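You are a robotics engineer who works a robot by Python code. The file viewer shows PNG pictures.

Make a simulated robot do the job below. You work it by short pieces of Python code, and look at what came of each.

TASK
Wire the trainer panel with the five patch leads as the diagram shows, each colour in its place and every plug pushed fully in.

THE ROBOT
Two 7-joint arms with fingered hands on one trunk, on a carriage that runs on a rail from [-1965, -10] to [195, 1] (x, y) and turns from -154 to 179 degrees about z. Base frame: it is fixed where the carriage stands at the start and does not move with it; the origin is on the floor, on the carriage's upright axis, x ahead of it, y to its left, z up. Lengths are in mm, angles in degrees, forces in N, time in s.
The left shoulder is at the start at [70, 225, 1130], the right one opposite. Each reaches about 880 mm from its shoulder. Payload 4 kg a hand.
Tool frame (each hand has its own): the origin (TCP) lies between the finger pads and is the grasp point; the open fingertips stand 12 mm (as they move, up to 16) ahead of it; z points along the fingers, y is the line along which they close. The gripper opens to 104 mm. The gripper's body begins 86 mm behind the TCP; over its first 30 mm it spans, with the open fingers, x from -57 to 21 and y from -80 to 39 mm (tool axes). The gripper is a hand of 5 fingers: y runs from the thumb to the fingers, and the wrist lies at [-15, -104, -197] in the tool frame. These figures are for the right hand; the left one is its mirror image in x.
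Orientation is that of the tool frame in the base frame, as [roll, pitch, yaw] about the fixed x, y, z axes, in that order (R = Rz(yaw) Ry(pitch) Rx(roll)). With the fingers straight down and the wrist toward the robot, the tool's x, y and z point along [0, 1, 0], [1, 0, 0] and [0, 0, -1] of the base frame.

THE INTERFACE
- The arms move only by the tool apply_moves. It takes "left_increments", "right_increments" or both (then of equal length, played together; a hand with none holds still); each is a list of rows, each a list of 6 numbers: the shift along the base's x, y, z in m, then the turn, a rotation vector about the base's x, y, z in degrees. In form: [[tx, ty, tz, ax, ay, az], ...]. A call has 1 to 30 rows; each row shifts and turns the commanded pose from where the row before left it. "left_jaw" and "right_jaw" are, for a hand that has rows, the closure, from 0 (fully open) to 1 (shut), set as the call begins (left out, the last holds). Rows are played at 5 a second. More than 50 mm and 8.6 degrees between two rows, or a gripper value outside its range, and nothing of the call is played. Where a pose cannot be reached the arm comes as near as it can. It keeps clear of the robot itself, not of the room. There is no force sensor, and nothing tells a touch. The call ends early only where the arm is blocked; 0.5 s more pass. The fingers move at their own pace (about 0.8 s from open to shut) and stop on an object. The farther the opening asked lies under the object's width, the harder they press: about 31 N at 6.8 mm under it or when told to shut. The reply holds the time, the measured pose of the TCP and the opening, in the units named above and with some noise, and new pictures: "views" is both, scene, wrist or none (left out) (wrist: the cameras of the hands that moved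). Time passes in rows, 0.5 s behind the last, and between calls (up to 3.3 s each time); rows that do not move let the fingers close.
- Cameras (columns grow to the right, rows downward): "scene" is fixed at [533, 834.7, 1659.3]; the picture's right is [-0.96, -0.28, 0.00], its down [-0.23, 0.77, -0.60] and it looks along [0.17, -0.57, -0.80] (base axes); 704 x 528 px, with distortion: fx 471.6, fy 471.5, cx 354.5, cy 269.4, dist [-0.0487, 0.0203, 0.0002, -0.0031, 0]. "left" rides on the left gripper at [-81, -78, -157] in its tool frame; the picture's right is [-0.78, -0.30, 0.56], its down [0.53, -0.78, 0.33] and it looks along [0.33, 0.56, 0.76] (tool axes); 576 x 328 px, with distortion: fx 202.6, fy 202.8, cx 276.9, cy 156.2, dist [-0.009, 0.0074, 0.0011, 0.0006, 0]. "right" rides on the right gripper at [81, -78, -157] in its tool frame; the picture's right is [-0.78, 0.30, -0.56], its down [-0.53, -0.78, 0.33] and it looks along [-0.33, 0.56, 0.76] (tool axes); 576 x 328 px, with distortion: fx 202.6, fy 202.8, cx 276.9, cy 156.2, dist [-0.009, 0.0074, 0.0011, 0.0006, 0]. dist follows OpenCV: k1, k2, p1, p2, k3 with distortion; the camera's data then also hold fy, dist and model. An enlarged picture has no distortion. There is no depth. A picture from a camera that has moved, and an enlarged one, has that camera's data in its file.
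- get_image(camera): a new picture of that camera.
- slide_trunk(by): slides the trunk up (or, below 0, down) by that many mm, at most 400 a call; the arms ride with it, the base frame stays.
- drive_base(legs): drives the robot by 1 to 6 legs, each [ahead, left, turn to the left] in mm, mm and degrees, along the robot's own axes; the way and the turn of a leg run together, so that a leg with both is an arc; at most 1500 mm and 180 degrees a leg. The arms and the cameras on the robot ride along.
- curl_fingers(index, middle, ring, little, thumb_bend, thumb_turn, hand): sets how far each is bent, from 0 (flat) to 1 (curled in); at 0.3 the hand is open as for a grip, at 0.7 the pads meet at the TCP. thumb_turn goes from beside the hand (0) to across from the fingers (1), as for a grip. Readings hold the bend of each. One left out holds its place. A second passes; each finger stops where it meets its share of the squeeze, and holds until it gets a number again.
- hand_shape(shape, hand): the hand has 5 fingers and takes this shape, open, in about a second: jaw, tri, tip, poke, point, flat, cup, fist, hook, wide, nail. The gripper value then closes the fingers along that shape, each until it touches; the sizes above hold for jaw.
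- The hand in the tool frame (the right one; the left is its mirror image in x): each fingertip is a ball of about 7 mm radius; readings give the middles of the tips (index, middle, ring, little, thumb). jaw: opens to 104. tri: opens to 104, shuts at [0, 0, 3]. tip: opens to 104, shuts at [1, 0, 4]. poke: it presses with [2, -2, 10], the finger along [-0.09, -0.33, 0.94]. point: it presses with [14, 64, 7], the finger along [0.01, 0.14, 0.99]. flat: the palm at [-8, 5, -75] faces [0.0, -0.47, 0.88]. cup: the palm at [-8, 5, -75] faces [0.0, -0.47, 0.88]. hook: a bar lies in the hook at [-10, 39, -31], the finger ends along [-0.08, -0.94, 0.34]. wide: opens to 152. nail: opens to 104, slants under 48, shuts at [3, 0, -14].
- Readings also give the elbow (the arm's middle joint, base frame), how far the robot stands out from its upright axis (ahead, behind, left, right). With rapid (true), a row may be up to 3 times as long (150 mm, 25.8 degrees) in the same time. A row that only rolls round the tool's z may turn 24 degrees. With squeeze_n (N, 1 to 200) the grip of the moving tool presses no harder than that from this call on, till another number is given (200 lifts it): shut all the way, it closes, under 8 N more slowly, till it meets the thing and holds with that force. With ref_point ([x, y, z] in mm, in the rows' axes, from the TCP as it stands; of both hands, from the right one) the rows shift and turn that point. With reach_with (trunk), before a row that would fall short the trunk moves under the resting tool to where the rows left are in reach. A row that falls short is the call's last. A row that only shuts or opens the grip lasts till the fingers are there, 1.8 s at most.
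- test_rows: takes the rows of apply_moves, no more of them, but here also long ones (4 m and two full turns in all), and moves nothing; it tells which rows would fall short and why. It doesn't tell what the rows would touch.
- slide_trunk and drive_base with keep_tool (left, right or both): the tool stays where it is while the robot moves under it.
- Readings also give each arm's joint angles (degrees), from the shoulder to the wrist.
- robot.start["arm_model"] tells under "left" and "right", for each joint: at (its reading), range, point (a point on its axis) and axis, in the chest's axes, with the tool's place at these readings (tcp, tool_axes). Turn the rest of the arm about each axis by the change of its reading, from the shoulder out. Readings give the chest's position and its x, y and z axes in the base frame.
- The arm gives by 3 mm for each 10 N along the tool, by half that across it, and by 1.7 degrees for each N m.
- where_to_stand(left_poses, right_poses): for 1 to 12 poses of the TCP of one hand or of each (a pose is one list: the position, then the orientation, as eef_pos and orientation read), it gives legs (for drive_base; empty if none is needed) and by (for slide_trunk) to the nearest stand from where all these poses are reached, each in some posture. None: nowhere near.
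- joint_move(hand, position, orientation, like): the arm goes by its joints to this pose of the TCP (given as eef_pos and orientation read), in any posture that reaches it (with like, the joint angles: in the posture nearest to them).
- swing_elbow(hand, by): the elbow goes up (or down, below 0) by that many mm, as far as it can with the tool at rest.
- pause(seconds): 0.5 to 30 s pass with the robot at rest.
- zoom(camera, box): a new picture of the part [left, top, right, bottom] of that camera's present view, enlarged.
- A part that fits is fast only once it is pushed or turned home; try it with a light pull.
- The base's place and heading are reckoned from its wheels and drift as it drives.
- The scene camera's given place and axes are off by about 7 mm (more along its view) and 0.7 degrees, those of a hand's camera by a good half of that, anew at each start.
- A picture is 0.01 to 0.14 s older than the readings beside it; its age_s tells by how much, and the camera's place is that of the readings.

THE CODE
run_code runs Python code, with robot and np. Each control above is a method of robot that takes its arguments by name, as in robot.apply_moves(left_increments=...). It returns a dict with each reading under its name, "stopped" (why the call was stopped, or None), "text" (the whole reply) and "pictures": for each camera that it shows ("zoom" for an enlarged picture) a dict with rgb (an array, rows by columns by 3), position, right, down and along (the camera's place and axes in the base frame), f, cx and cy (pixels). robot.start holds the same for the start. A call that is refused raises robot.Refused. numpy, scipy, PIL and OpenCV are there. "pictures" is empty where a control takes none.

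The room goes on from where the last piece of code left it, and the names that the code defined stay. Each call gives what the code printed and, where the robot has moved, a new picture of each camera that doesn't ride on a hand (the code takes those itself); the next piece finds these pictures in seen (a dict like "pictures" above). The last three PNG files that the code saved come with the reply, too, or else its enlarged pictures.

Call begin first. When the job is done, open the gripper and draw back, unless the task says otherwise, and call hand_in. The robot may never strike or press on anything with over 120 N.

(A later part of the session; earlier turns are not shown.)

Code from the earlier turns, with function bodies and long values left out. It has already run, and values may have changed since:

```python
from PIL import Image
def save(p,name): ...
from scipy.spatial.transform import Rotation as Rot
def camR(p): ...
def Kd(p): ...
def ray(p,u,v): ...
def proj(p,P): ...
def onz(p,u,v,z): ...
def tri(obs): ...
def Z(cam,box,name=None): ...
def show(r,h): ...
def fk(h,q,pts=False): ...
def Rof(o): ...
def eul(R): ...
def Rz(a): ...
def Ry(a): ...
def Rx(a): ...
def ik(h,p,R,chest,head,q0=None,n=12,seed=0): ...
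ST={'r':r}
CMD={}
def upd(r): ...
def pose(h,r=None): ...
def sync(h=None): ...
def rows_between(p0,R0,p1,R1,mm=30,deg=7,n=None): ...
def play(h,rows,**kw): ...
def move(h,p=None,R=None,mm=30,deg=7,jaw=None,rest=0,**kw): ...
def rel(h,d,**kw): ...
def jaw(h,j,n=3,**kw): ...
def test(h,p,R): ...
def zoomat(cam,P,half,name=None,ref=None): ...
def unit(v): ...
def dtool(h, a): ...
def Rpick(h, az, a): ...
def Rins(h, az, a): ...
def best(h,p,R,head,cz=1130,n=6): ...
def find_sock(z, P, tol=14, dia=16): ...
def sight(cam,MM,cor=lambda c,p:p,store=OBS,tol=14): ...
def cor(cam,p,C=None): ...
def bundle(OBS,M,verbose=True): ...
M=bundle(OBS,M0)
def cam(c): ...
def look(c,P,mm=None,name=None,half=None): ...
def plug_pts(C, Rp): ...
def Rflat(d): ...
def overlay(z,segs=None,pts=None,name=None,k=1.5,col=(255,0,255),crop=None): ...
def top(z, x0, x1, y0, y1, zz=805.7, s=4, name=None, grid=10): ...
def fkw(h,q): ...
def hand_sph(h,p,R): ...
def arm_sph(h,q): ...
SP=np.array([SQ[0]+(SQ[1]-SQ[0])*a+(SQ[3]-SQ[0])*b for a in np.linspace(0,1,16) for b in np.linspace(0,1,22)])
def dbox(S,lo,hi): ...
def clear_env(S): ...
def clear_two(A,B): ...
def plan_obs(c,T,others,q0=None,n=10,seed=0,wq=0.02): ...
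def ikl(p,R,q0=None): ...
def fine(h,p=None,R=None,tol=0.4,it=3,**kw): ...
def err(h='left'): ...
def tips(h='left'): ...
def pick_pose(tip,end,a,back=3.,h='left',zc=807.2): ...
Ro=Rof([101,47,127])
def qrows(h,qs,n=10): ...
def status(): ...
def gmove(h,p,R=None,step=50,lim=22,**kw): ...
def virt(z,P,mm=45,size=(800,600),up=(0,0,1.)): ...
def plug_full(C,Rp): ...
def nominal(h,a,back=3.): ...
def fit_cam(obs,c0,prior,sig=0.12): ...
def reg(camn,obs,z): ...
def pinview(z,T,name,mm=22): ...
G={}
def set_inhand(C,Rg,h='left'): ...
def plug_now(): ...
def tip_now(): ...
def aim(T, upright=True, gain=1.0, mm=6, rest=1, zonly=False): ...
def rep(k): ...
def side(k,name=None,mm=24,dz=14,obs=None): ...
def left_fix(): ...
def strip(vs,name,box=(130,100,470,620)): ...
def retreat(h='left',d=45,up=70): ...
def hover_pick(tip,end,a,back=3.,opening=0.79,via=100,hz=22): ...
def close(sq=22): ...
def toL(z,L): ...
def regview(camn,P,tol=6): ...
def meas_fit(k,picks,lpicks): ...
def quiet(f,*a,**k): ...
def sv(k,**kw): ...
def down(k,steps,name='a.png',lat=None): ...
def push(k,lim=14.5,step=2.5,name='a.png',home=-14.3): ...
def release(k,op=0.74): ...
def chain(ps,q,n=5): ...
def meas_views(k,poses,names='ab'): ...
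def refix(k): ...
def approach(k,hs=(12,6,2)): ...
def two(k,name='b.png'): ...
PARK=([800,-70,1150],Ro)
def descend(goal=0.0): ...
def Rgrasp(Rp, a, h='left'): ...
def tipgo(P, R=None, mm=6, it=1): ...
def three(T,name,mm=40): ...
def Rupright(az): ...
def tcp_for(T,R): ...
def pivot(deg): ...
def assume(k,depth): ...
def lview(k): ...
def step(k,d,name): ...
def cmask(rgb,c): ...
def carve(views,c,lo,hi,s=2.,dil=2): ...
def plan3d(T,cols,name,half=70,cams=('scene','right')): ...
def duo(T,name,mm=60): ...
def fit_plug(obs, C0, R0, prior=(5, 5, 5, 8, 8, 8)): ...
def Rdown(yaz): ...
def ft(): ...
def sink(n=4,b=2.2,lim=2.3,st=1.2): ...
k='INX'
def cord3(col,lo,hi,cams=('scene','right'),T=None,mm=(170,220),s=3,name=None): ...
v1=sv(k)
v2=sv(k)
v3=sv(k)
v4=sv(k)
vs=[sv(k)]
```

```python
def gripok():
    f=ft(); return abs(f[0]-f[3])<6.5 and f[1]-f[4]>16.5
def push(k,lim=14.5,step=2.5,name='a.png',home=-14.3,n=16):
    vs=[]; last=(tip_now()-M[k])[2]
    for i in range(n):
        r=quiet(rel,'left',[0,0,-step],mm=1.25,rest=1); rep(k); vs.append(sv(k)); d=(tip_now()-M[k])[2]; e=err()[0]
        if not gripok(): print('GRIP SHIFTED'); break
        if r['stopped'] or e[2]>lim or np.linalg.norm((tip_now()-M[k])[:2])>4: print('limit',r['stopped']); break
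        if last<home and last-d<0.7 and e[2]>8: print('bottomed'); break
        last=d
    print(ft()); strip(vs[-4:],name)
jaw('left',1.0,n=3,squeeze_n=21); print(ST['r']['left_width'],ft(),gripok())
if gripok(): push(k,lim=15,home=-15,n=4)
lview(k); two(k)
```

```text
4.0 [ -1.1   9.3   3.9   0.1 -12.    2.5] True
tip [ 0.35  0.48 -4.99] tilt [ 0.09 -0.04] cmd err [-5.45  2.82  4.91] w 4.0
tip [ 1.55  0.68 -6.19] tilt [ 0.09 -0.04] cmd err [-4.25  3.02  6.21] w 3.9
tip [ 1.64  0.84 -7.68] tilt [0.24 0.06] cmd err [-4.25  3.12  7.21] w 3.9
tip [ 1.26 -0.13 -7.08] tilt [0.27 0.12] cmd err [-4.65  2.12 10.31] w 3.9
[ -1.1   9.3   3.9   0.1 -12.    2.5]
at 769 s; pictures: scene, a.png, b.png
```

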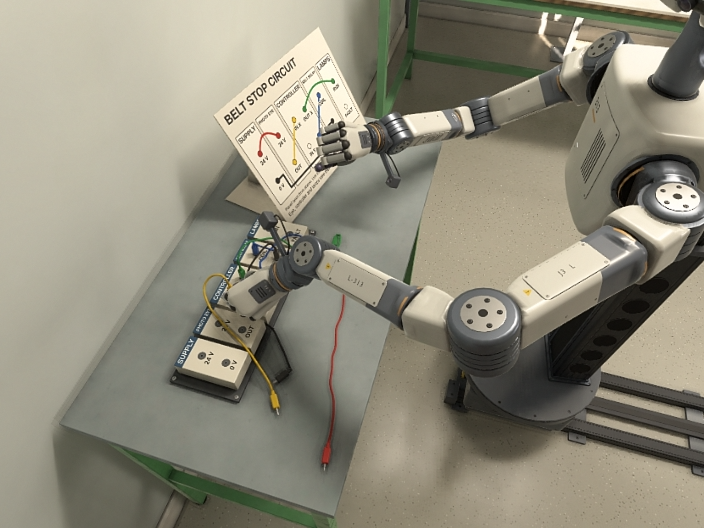

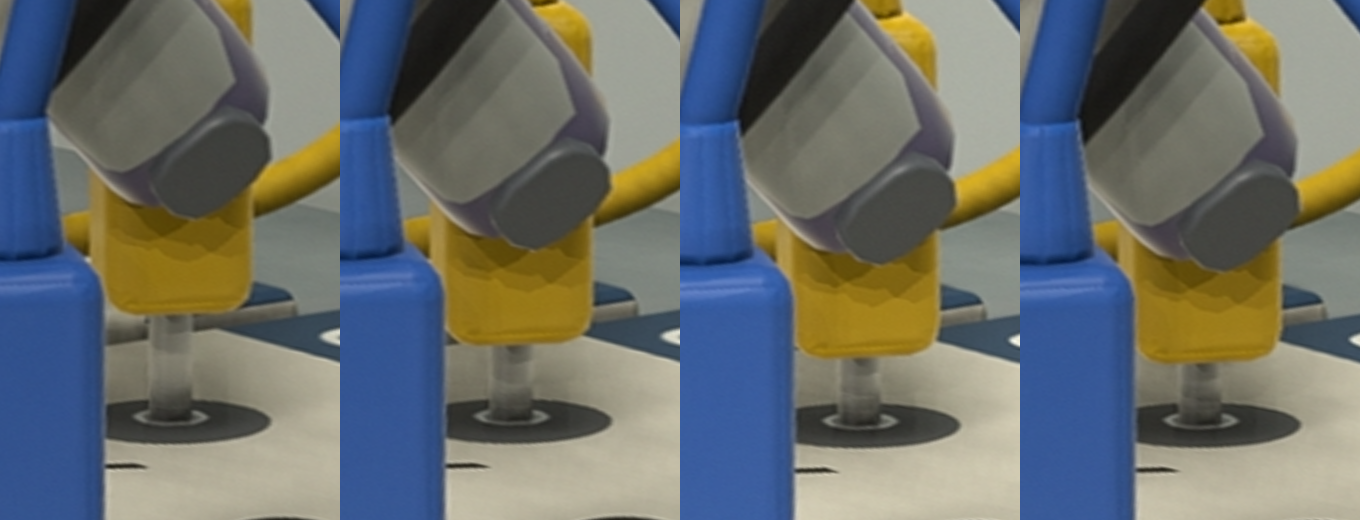

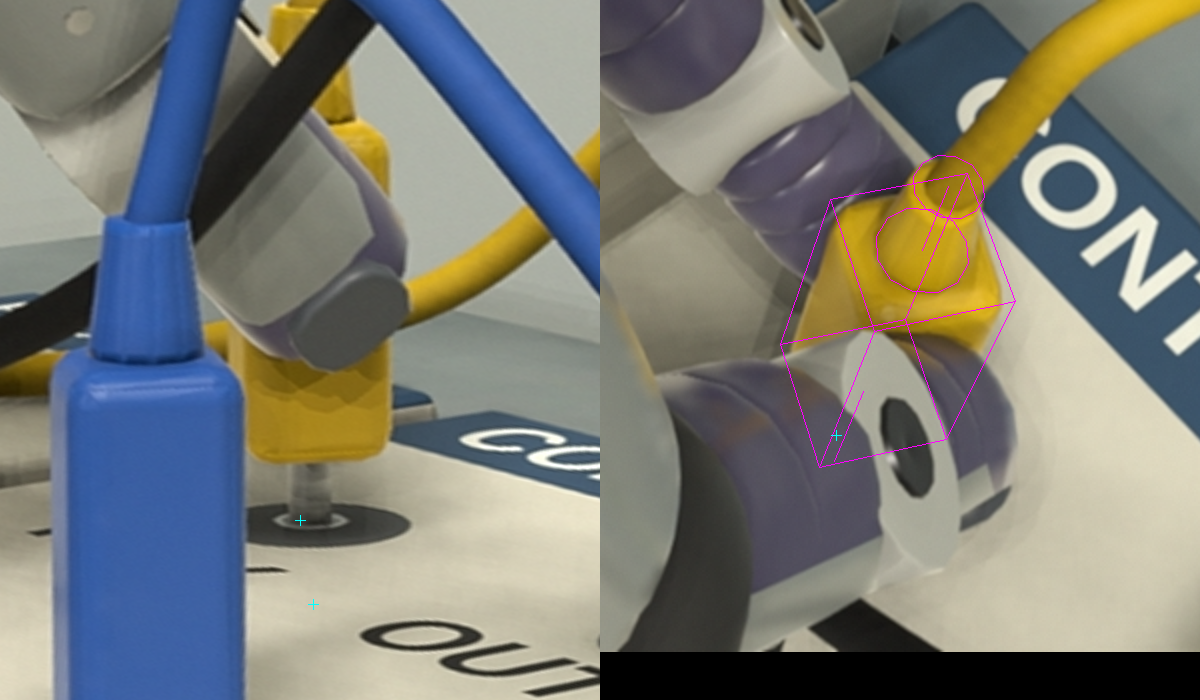

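```python
assume(k,9.5); push(k,lim=16,home=-14.3,n=5,step=2.2); lview(k); two(k)
```

```text
tip [  0.04   0.5  -12.18] tilt [ 0.21 -0.01] cmd err [-4.75  2.62  9.81] w 3.9
tip [ -0.36   1.   -12.48] tilt [ 0.21 -0.01] cmd err [-5.15  3.12 11.71] w 3.9
tip [  0.22   0.15 -15.98] tilt [ 0.19 -0.08] cmd err [-4.55  2.32 10.41] w 3.9
tip [  0.17  -0.7  -15.57] tilt [ 0.25 -0.18] cmd err [-4.65  1.52 13.01] w 3.9
bottomed
[ -1.1   9.3   3.9  -0.7 -11.9   3.3]
at 772 s; pictures: scene, a.png, b.png
```

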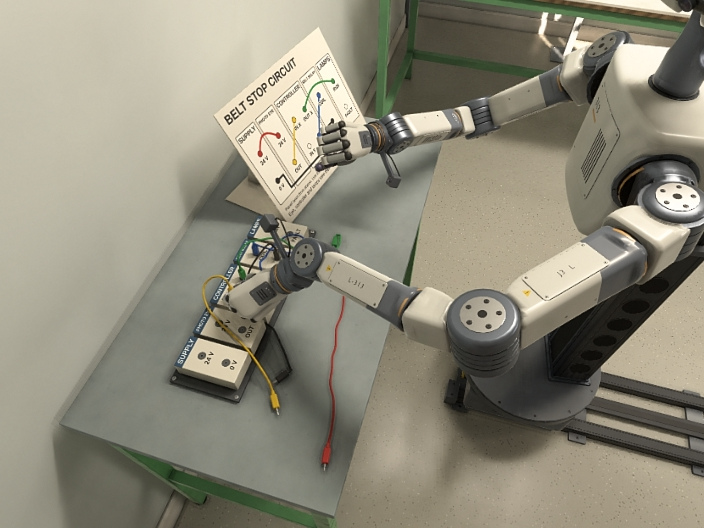

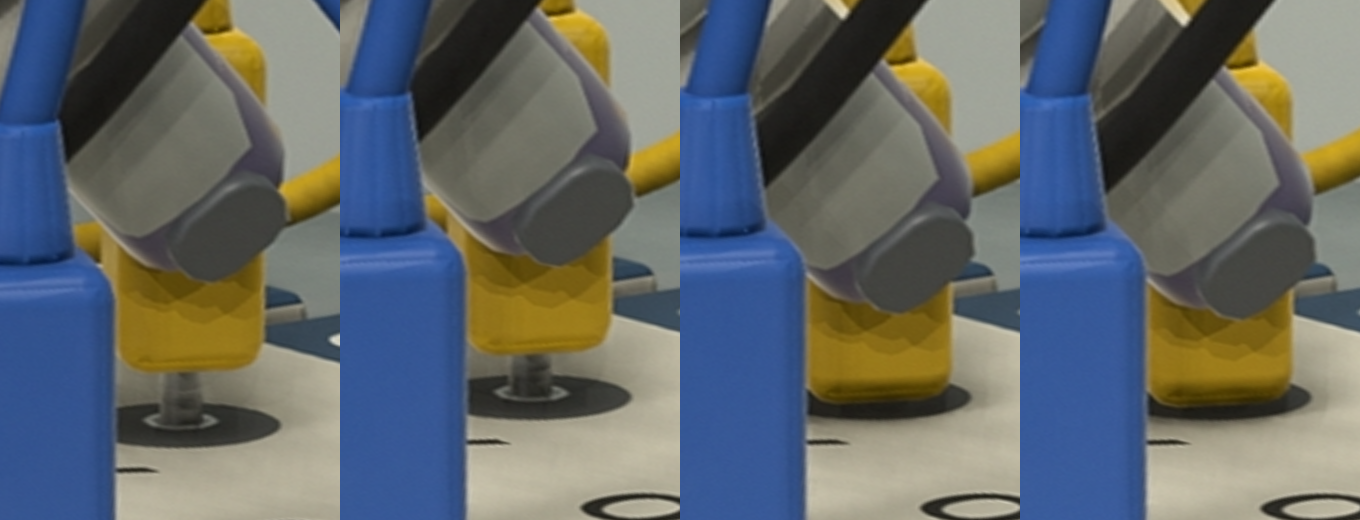

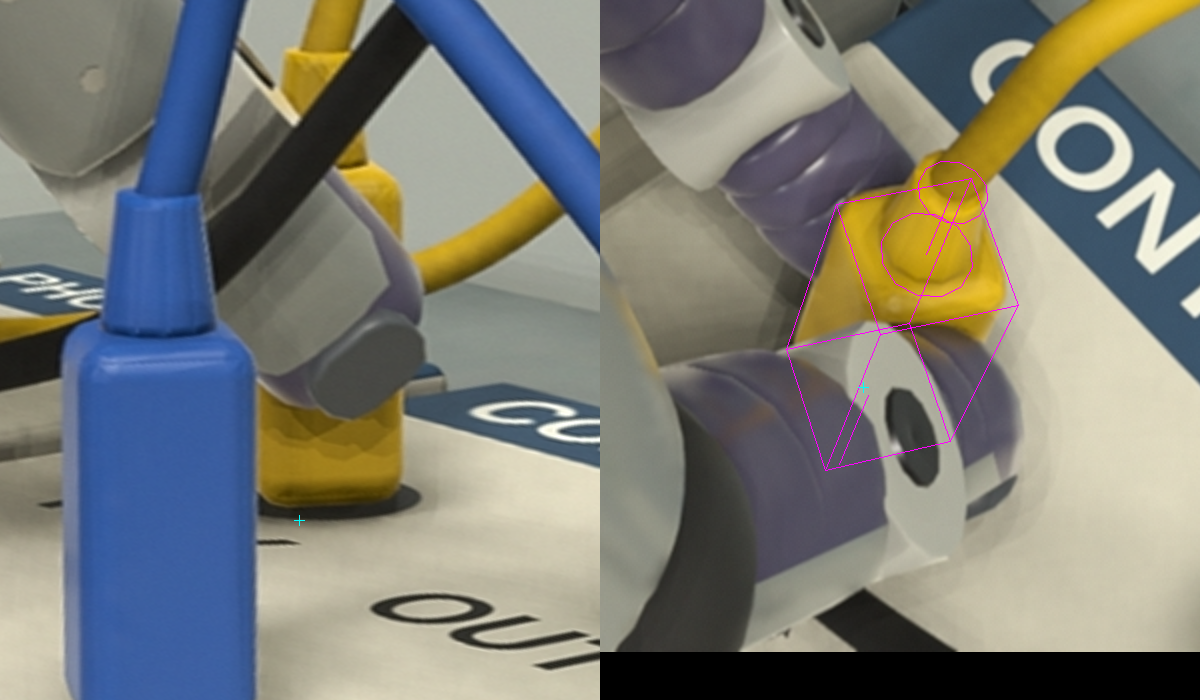

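```python
def release(k,op=0.76,b=3.):
    e=err()[0][2]; vs=[]
    quiet(rel,'left',[0,0,e-b],mm=3,rest=1); rep(k); vs.append(sv(k))
    quiet(rel,'left',[0,0,3],mm=1.5,rest=1); rep(k); vs.append(sv(k))
    quiet(rel,'left',[0,0,-2.5],rest=1); jaw('left',op,n=3)
    zt=CMD['left'][1][:,2]; quiet(rel,'left',-zt*40,mm=10); vs.append(sv(k)); strip(vs,'a.png')
release(k)
quiet(rel,'left',[-20,10,70],mm=15,rest=1); print(status())
quiet(gmove,'left',[700,520,1060],Rins('left',-50,20),mm=30); quiet(gmove,'left',[640,600,1060],Rins('left',-70,0.01),mm=35,rest=1)
look('scene',[870,420,840],mm=220,name='b.png')
```

```text
tip [ -0.63  -1.19 -13.82] tilt [-0.39 -0.15] cmd err [-5.05  1.02  4.8 ] w 3.9
tip [  1.16  -1.19 -12.12] tilt [-0.39 -0.15] cmd err [-3.25  1.02  3.5 ] w 2.3
{'L': np.float64(228.0), 'R': np.float64(58.0), 'LR': np.float64(177.0)}
at 787 s; pictures: scene, a.png, b.png
```

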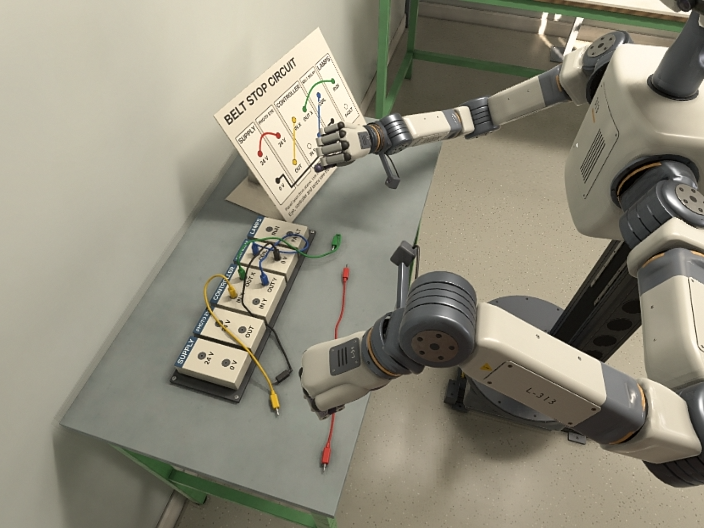

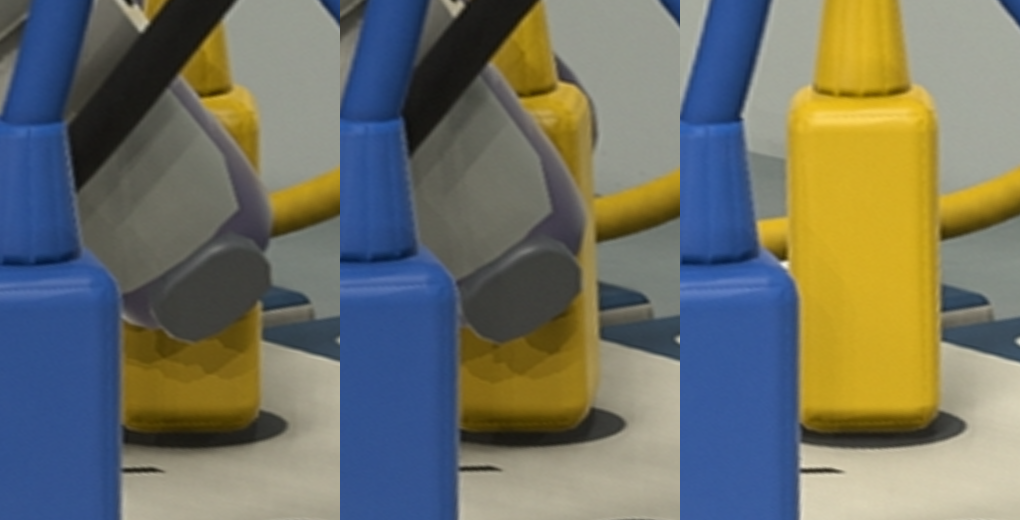

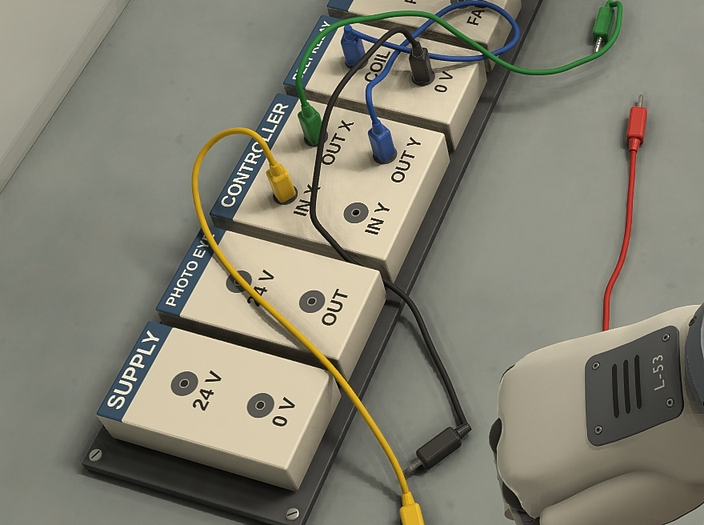

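```python
quiet(gmove,'right',[800,90,1100],Ro,mm=30); quiet(gmove,'right',[800,30,1130],Ro,mm=30); quiet(gmove,'right',*PARK,mm=30,rest=1)
z=look('scene',[790,180,806],mm=90); top(z,720,860,100,270,name='a.png',s=5)
```

```text
at 794 s; pictures: scene, a.png
```

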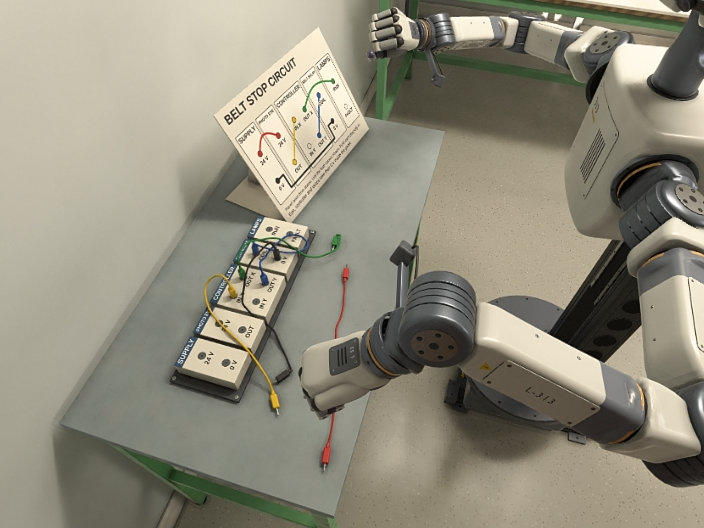

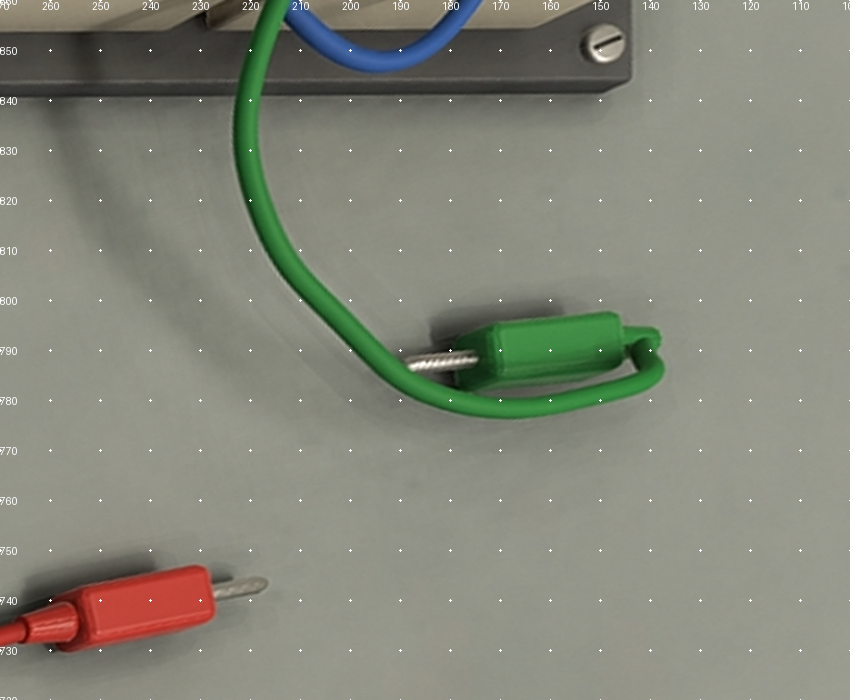

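```python
k='RUN'; tip=np.array([787,189.5]); end=np.array([792.3,139.])
pp,Rp=pick_pose(tip,end,40,3.)
quiet(gmove,'left',[720,330,1020],Rpick('left',60,55),mm=35)
quiet(hover_pick,tip,end,40,back=3.,opening=0.80,via=80,hz=32)
quiet(rel,'left',[9,1,0],mm=4,rest=1); quiet(rel,'left',[0,0,-12],mm=3,rest=1); print(tips(),status())
vs=[virt(look(c,[785,160,815],mm=60),[785,160,815],40,size=(600,600)) for c in ('scene','left')]; Image.fromarray(np.hstack([v['rgb'] for v in vs])).save('b.png')
```

```text
[[817.48 162.23 832.75]
 [781.63 157.07 831.49]] {'L': np.float64(40.0), 'R': np.float64(207.0), 'LR': np.float64(110.0)}
at 810 s; pictures: scene, a.png, b.png
```

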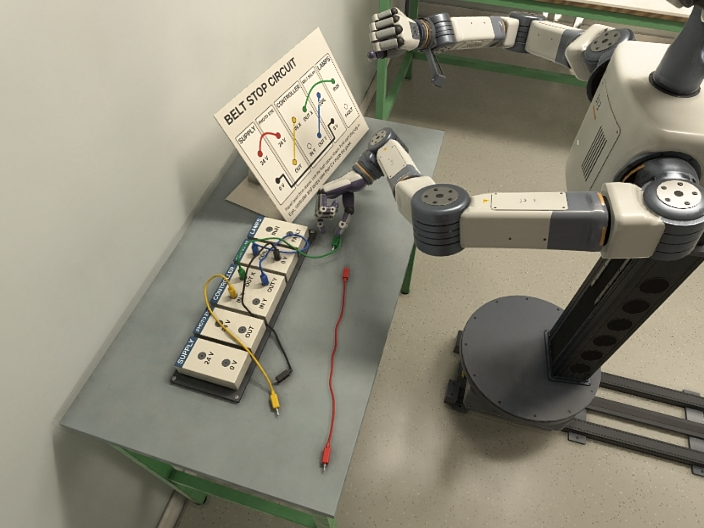

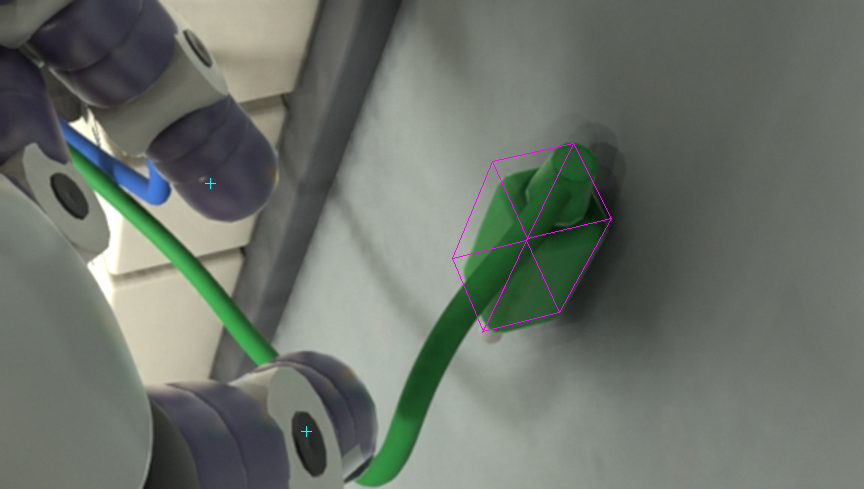

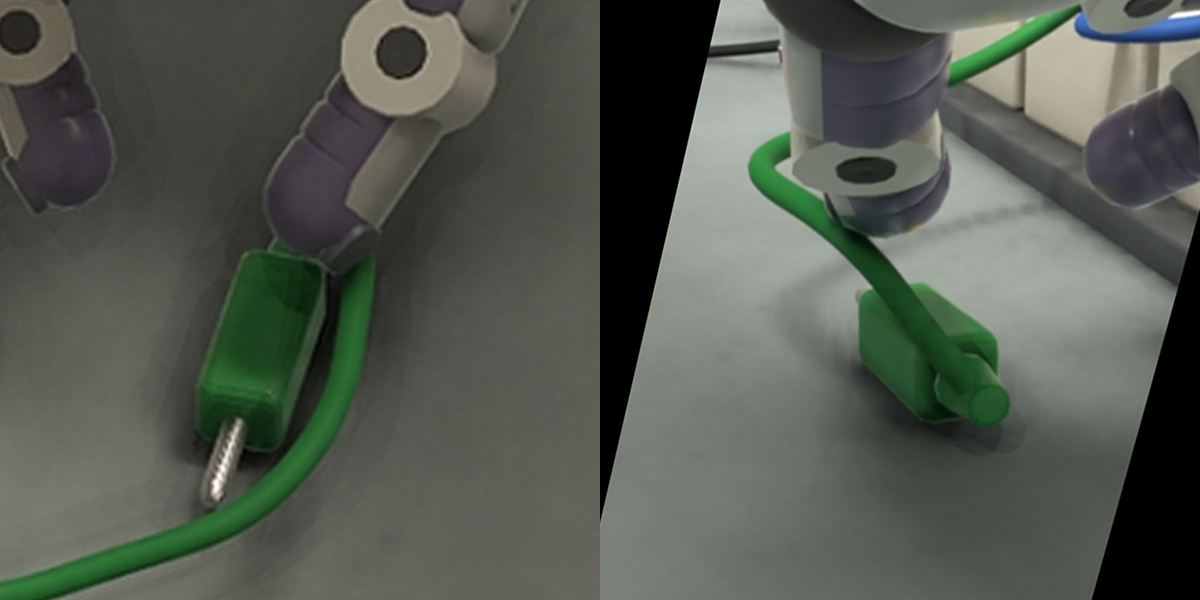

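```python
def pair(T,name,mm=40,cams=('scene','left')):
    vs=[virt(look(c,T,mm=mm*1.5),T,mm,size=(600,600)) for c in cams]; Image.fromarray(np.hstack([v['rgb'] for v in vs])).save(name)
quiet(rel,'left',[3,2,0],mm=3); quiet(rel,'left',[0,0,-12],mm=2,rest=1); print(tips()); pair([785,160,812],'a.png')
quiet(rel,'left',[-7,0,-2],mm=2,rest=1); print(tips()); pair([785,160,812],'b.png')
quiet(rel,'left',[-5,0,-4],mm=2,rest=1); print(tips()); pair([785,160,812],'c.png')
```

```text
[[821.07 164.15 821.31]
 [785.22 158.95 820.13]]
[[812.57 165.95 818.11]
 [777.01 161.76 818.07]]
[[809.07 165.25 814.91]
 [773.45 160.77 814.85]]
at 814 s; pictures: scene, a.png, b.png, c.png
```

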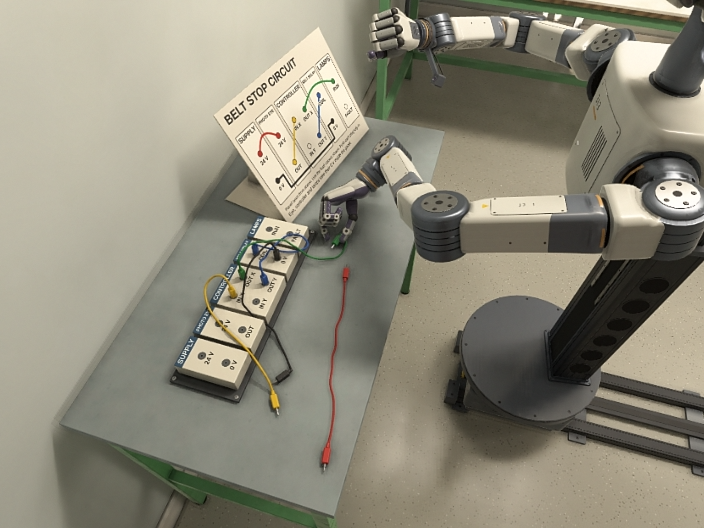

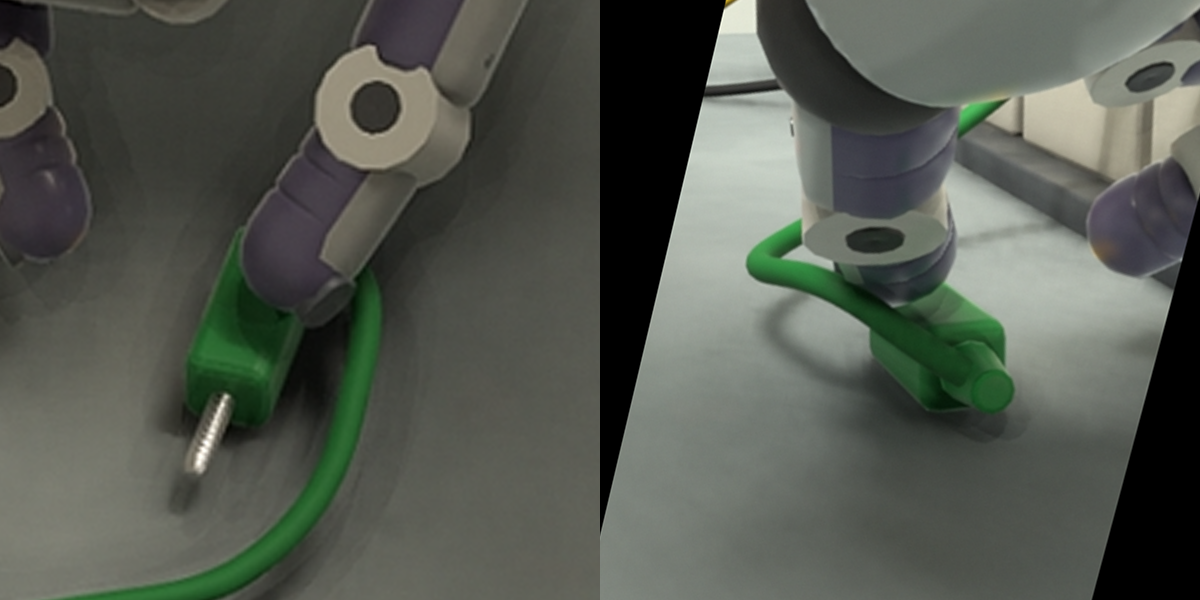

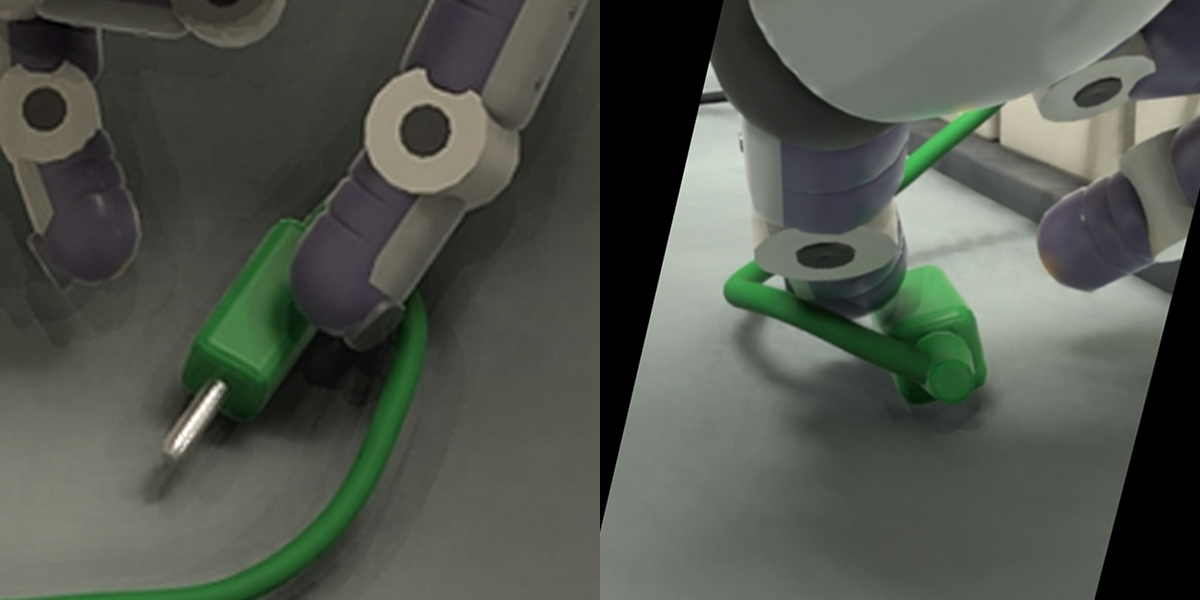

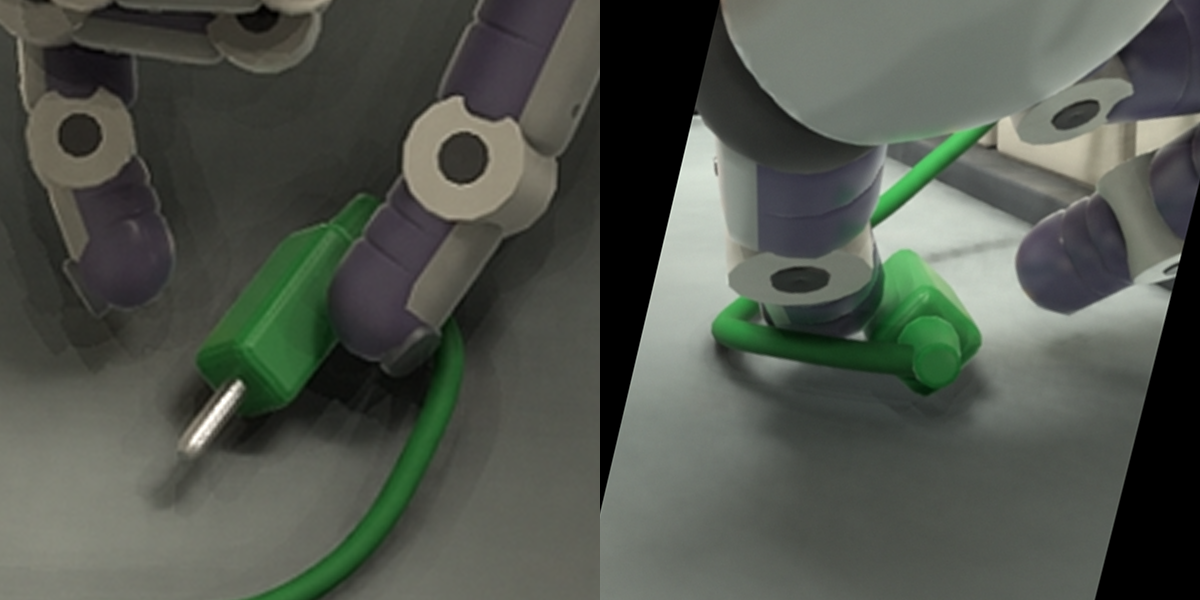

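```python
def yaw_about(P,deg,d=(0,0,0)):
    p,R=CMD['left']; g=np.array(P)-err()[0]; dR=Rot.from_euler('z',deg,degrees=True).as_matrix(); return quiet(move,'left',g+dR@(p-g)+np.array(d),dR@R,deg=2.5,mm=3,rest=1)
yaw_about(tips()[1],-12,(-1,0,0)); print(tips(),status()); pair([785,160,812],'a.png')
quiet(rel,'left',[-1,0,-5.5],mm=1.5,rest=1); print(tips(),err()[0]); pair([785,160,812],'b.png')
top(look('scene',[790,160,806],mm=60),750,830,120,200,name='c.png',s=8)
```

```text
[[807.44 156.6  814.81]
 [771.93 159.34 814.32]] {'L': np.float64(23.0), 'R': np.float64(208.0), 'LR': np.float64(127.0)}
[[807.54 155.84 808.94]
 [772.04 158.68 808.38]] [-3.84  1.33  4.2 ]
at 817 s; pictures: scene, a.png, b.png, c.png
```

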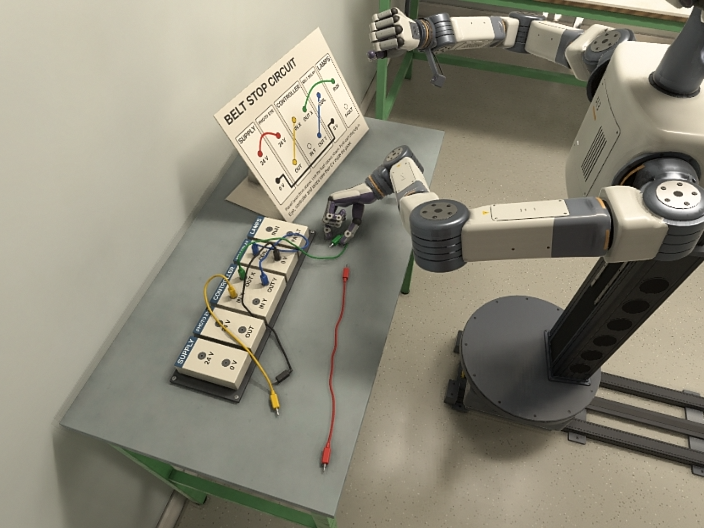

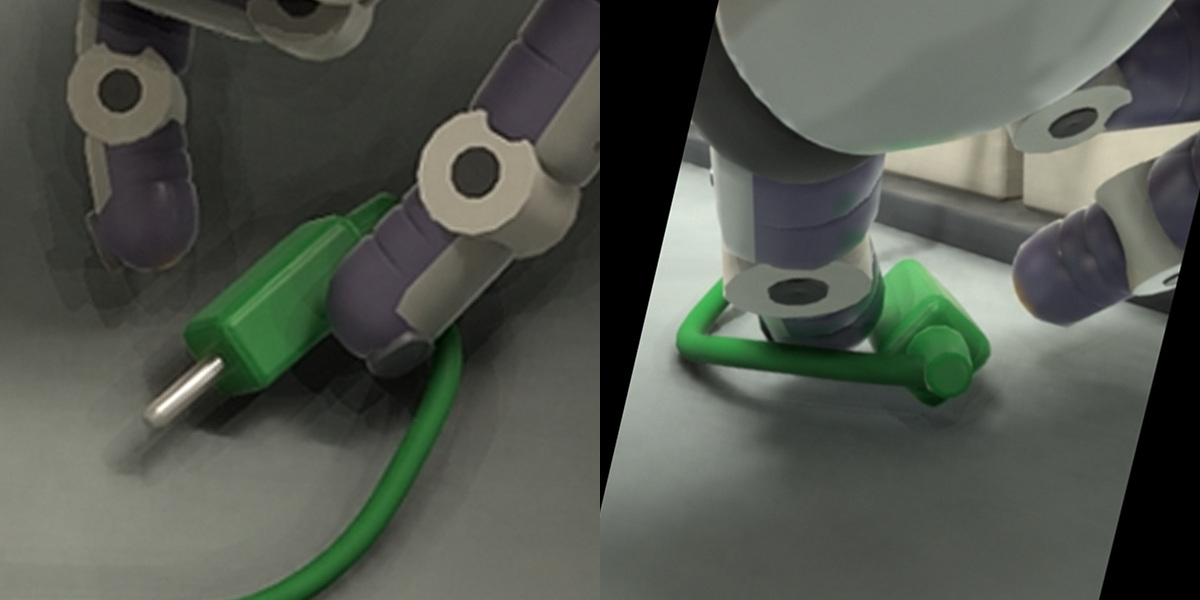

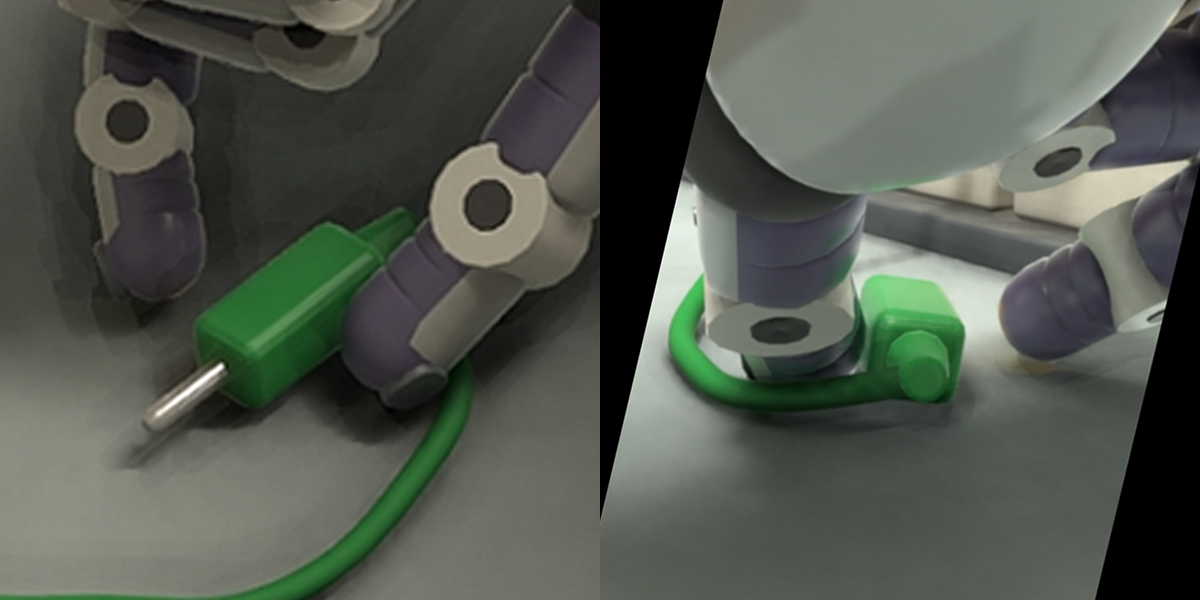

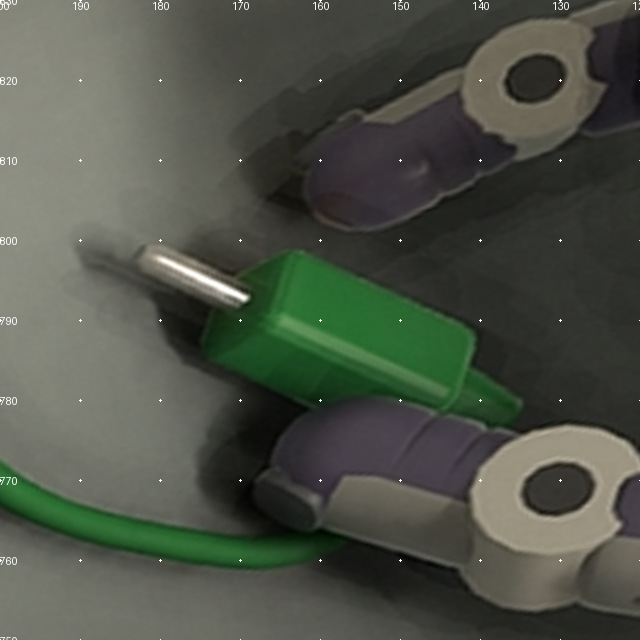

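```python
quiet(rel,'left',[0,0,1],rest=1); yaw_about(tips()[1],-10,(-1.5,0,0)); quiet(rel,'left',[0,0,-2],rest=1); print(tips(),err()[0]); pair([785,160,812],'a.png')
r=jaw('left',0.885,n=3); print(r['left_width'],ft(),tips()[:,2],err()[0]); sink(b=3.2,n=2)
close(12); print(tips(),err()[0]); pair([785,160,812],'b.png'); top(look('scene',[790,160,806],mm=60),750,830,120,200,name='c.png',s=8)
```

```text
[[806.31 150.64 809.03]
 [771.77 159.32 808.5 ]] [-2.56  2.11  5.3 ]
12.4 [-1.9 10.1  2.9 -0.1 -9.8  2.7] [807.24 808.63] [-2.66  1.71  5.1 ]
 tips z [807.97 809.09] err z 6.2 w 12.0
width 11.0 9.4 [-2.8 11.1  3.4 -0.2 -9.3  2. ]
[[800.24 149.95 806.87]
 [780.75 156.09 809.58]] [-2.16  2.01  6.9 ]
at 824 s; pictures: scene, a.png, b.png, c.png
```

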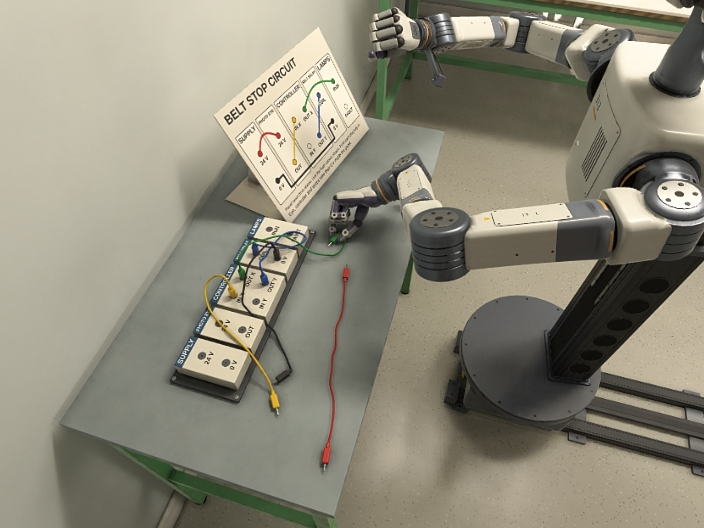

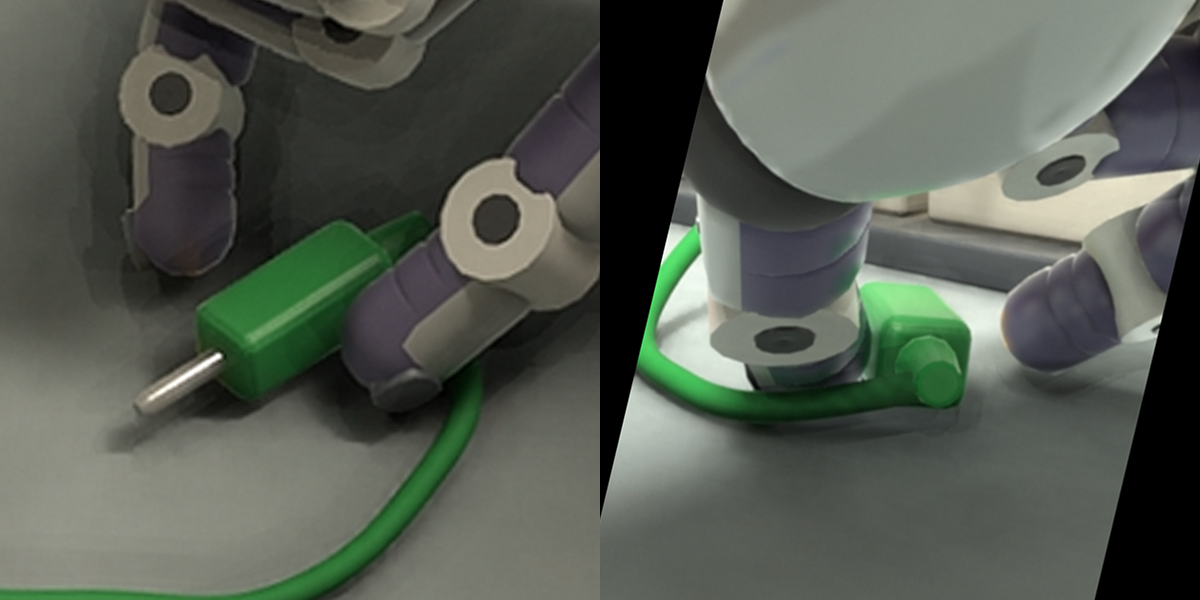

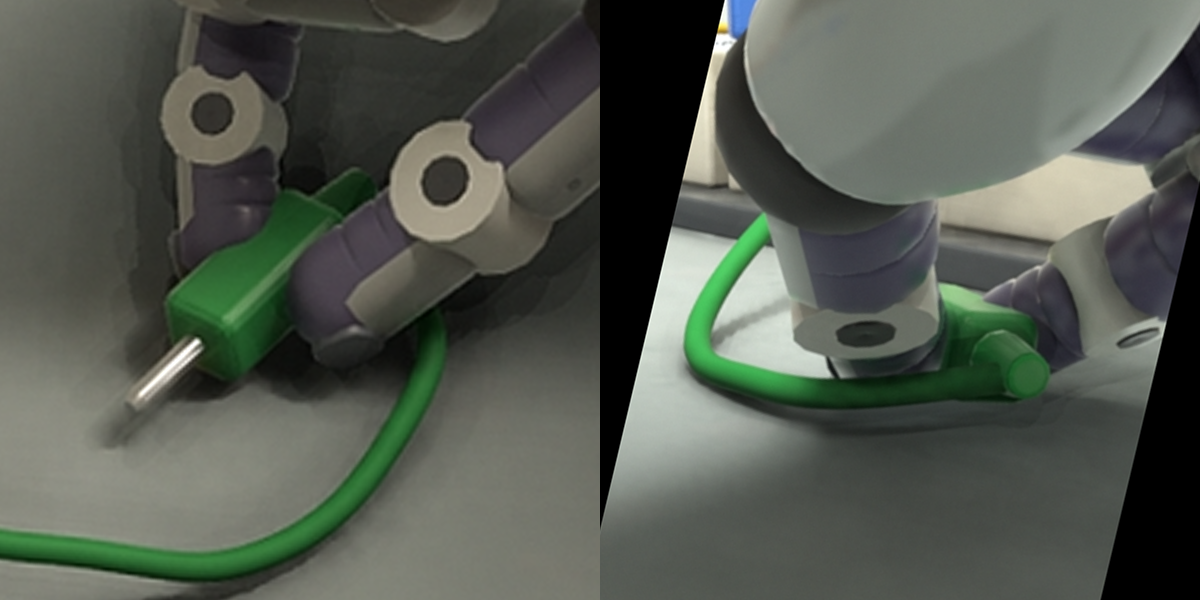

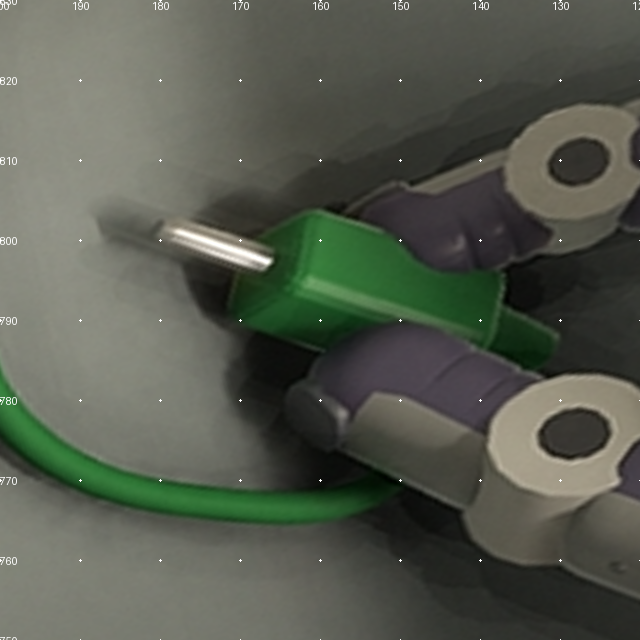

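```python
G['a']=40; quiet(rel,'left',[0,0,20],mm=5,rest=1); set_inhand(*nominal('left',40,2.)); print(ST['r']['left_width'],ft())
quiet(rel,'left',[0,15,90],mm=12,rest=1); look('scene',[850,240,870],mm=140,name='a.png')
RB=Rins('left',-25,40)
print(test('left',np.array([860,190,975.]),RB)[:60], ikl(tcp_for(M[k]-[0,0,15],RB),RB))
quiet(gmove,'left',[860,190,975],RB,mm=12,deg=4,rest=1); print(status(),ST['r']['left_width'],ft())
look('scene',[880,240,890],mm=140,name='b.png'); look('left',[890,220,900],mm=110,name='c.png')
```

```text
9.3 [ -0.9  10.5   2.6   0.4 -10.    2.5]
every row is in reach
left fingertips at the last pose, as n [ 52.  12. -48.  73.   0. -75. 113.]
{'L': np.float64(186.0), 'R': np.float64(203.0), 'LR': np.float64(162.0)} 8.8 [-1.6  9.9  2.7 -0.1 -9.2  2.4]
at 837 s; pictures: scene, a.png, b.png, c.png
```

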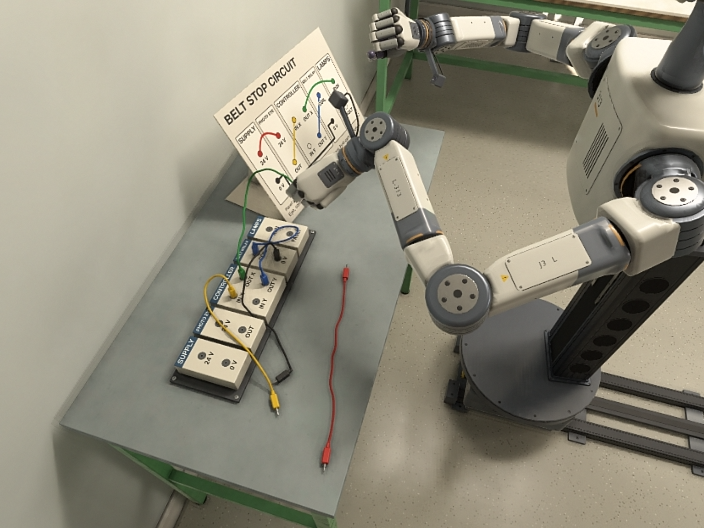

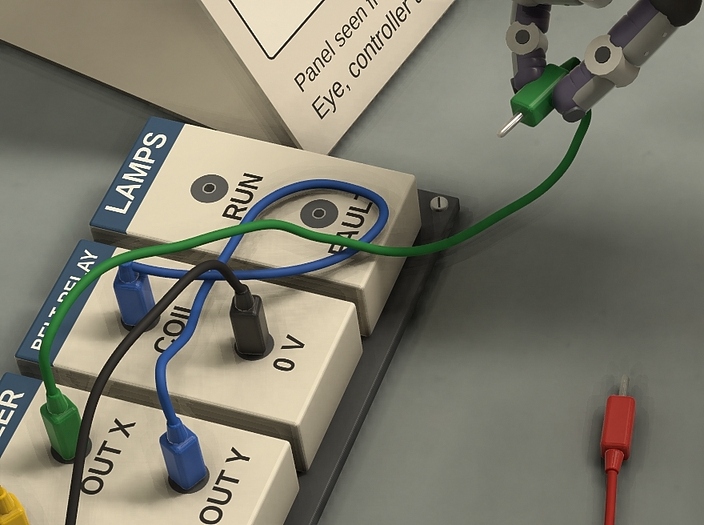

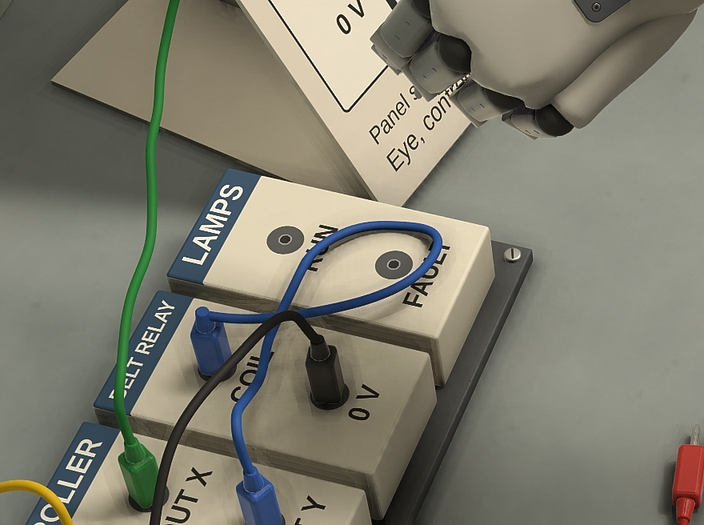

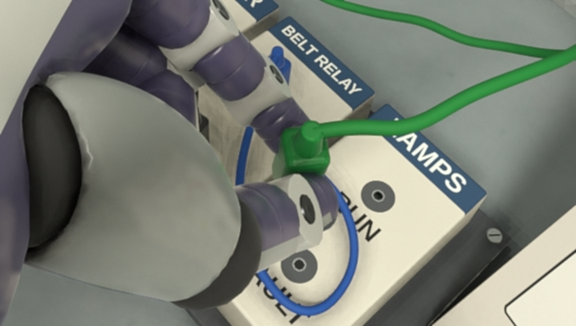

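```python
print([j['range'] for j in robot.start['arm_model']['left']['joints']] if 'joints' in robot.start['arm_model']['left'] else robot.start['arm_model']['left'])
for az in (-25,-20,-15,-10):
    R=Rins('left',az,40); print(az,ikl(tcp_for(M[k]-[0,0,15],R),R),test('left',tcp_for(M[k]+[0,0,5],R),R)[:40])
print(ST['r']['left_joint angles'],ST['r']['right_joint angles'],len(SP),SP.min(0),SP.max(0))
```

```text
{'at': [6.39, 74.08, 30.46, 121.75, 77.74, -96.18, 22.95], 'range': [[-66.0, 170.0], [-23.0, 147.0], [-147.0, 147.0], [2.0, 144.0], [-164.0, 164.0], [-115.0, 115.0], [-172.0, 172.0]], 'point': [[70.0, 155.0, 0.0], [70.0, 225.0, 0.0], [73.1, 323.1, -27.8], [96.4, 554.7, -81.1], [173.6, 532.9, -14.4], [318.6, 448.5, 124.3], [351.7, 448.5, 80.3]], 'axis': [[0.0, -1.0, 0.0], [0.9938, 0.0, 0.1113], [-0.0305, -0.9616, 0.2726], [0.5961, -0.2364, -0.7673], [-0.6662, 0.3878, -0.637], [-0.3113, -0.9208, -0.2349], [-0.602, -0.0002, 0.7985]], 'slides': [False, False, False, False, False, False, False], 'tcp': [423.0, 433.5, -73.0], 'tool_axes': [[-0.0001, 1.0, 0.0002], [1.0, 0.0001, 0.0002], [0.0002, 0.0002, -1.0]]}
-25 [ 55.  14. -53.  73.   4. -75. 116.] every row is in reach
left fingertips at
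-20 [ 55.  11. -52.  71.  -1. -79. 119.] every row is in reach
left fingertips at
-15 [ 56.   9. -54.  69.  -2. -82. 124.] every row is in reach
left fingertips at
-10 [ 56.   6. -52.  66.  -5. -86. 126.] every row is in reach
left fingertips at
[69.7, 25.8, -66.8, 96.9, 21.5, -93.1, 127.2] [48.3, 62.1, -44.2, 117.2, 33.4, 3.6, -5.8] 352 [ 815. -288.  805.] [1062.  141. 1068.]
at 837 s; pictures: scene
```

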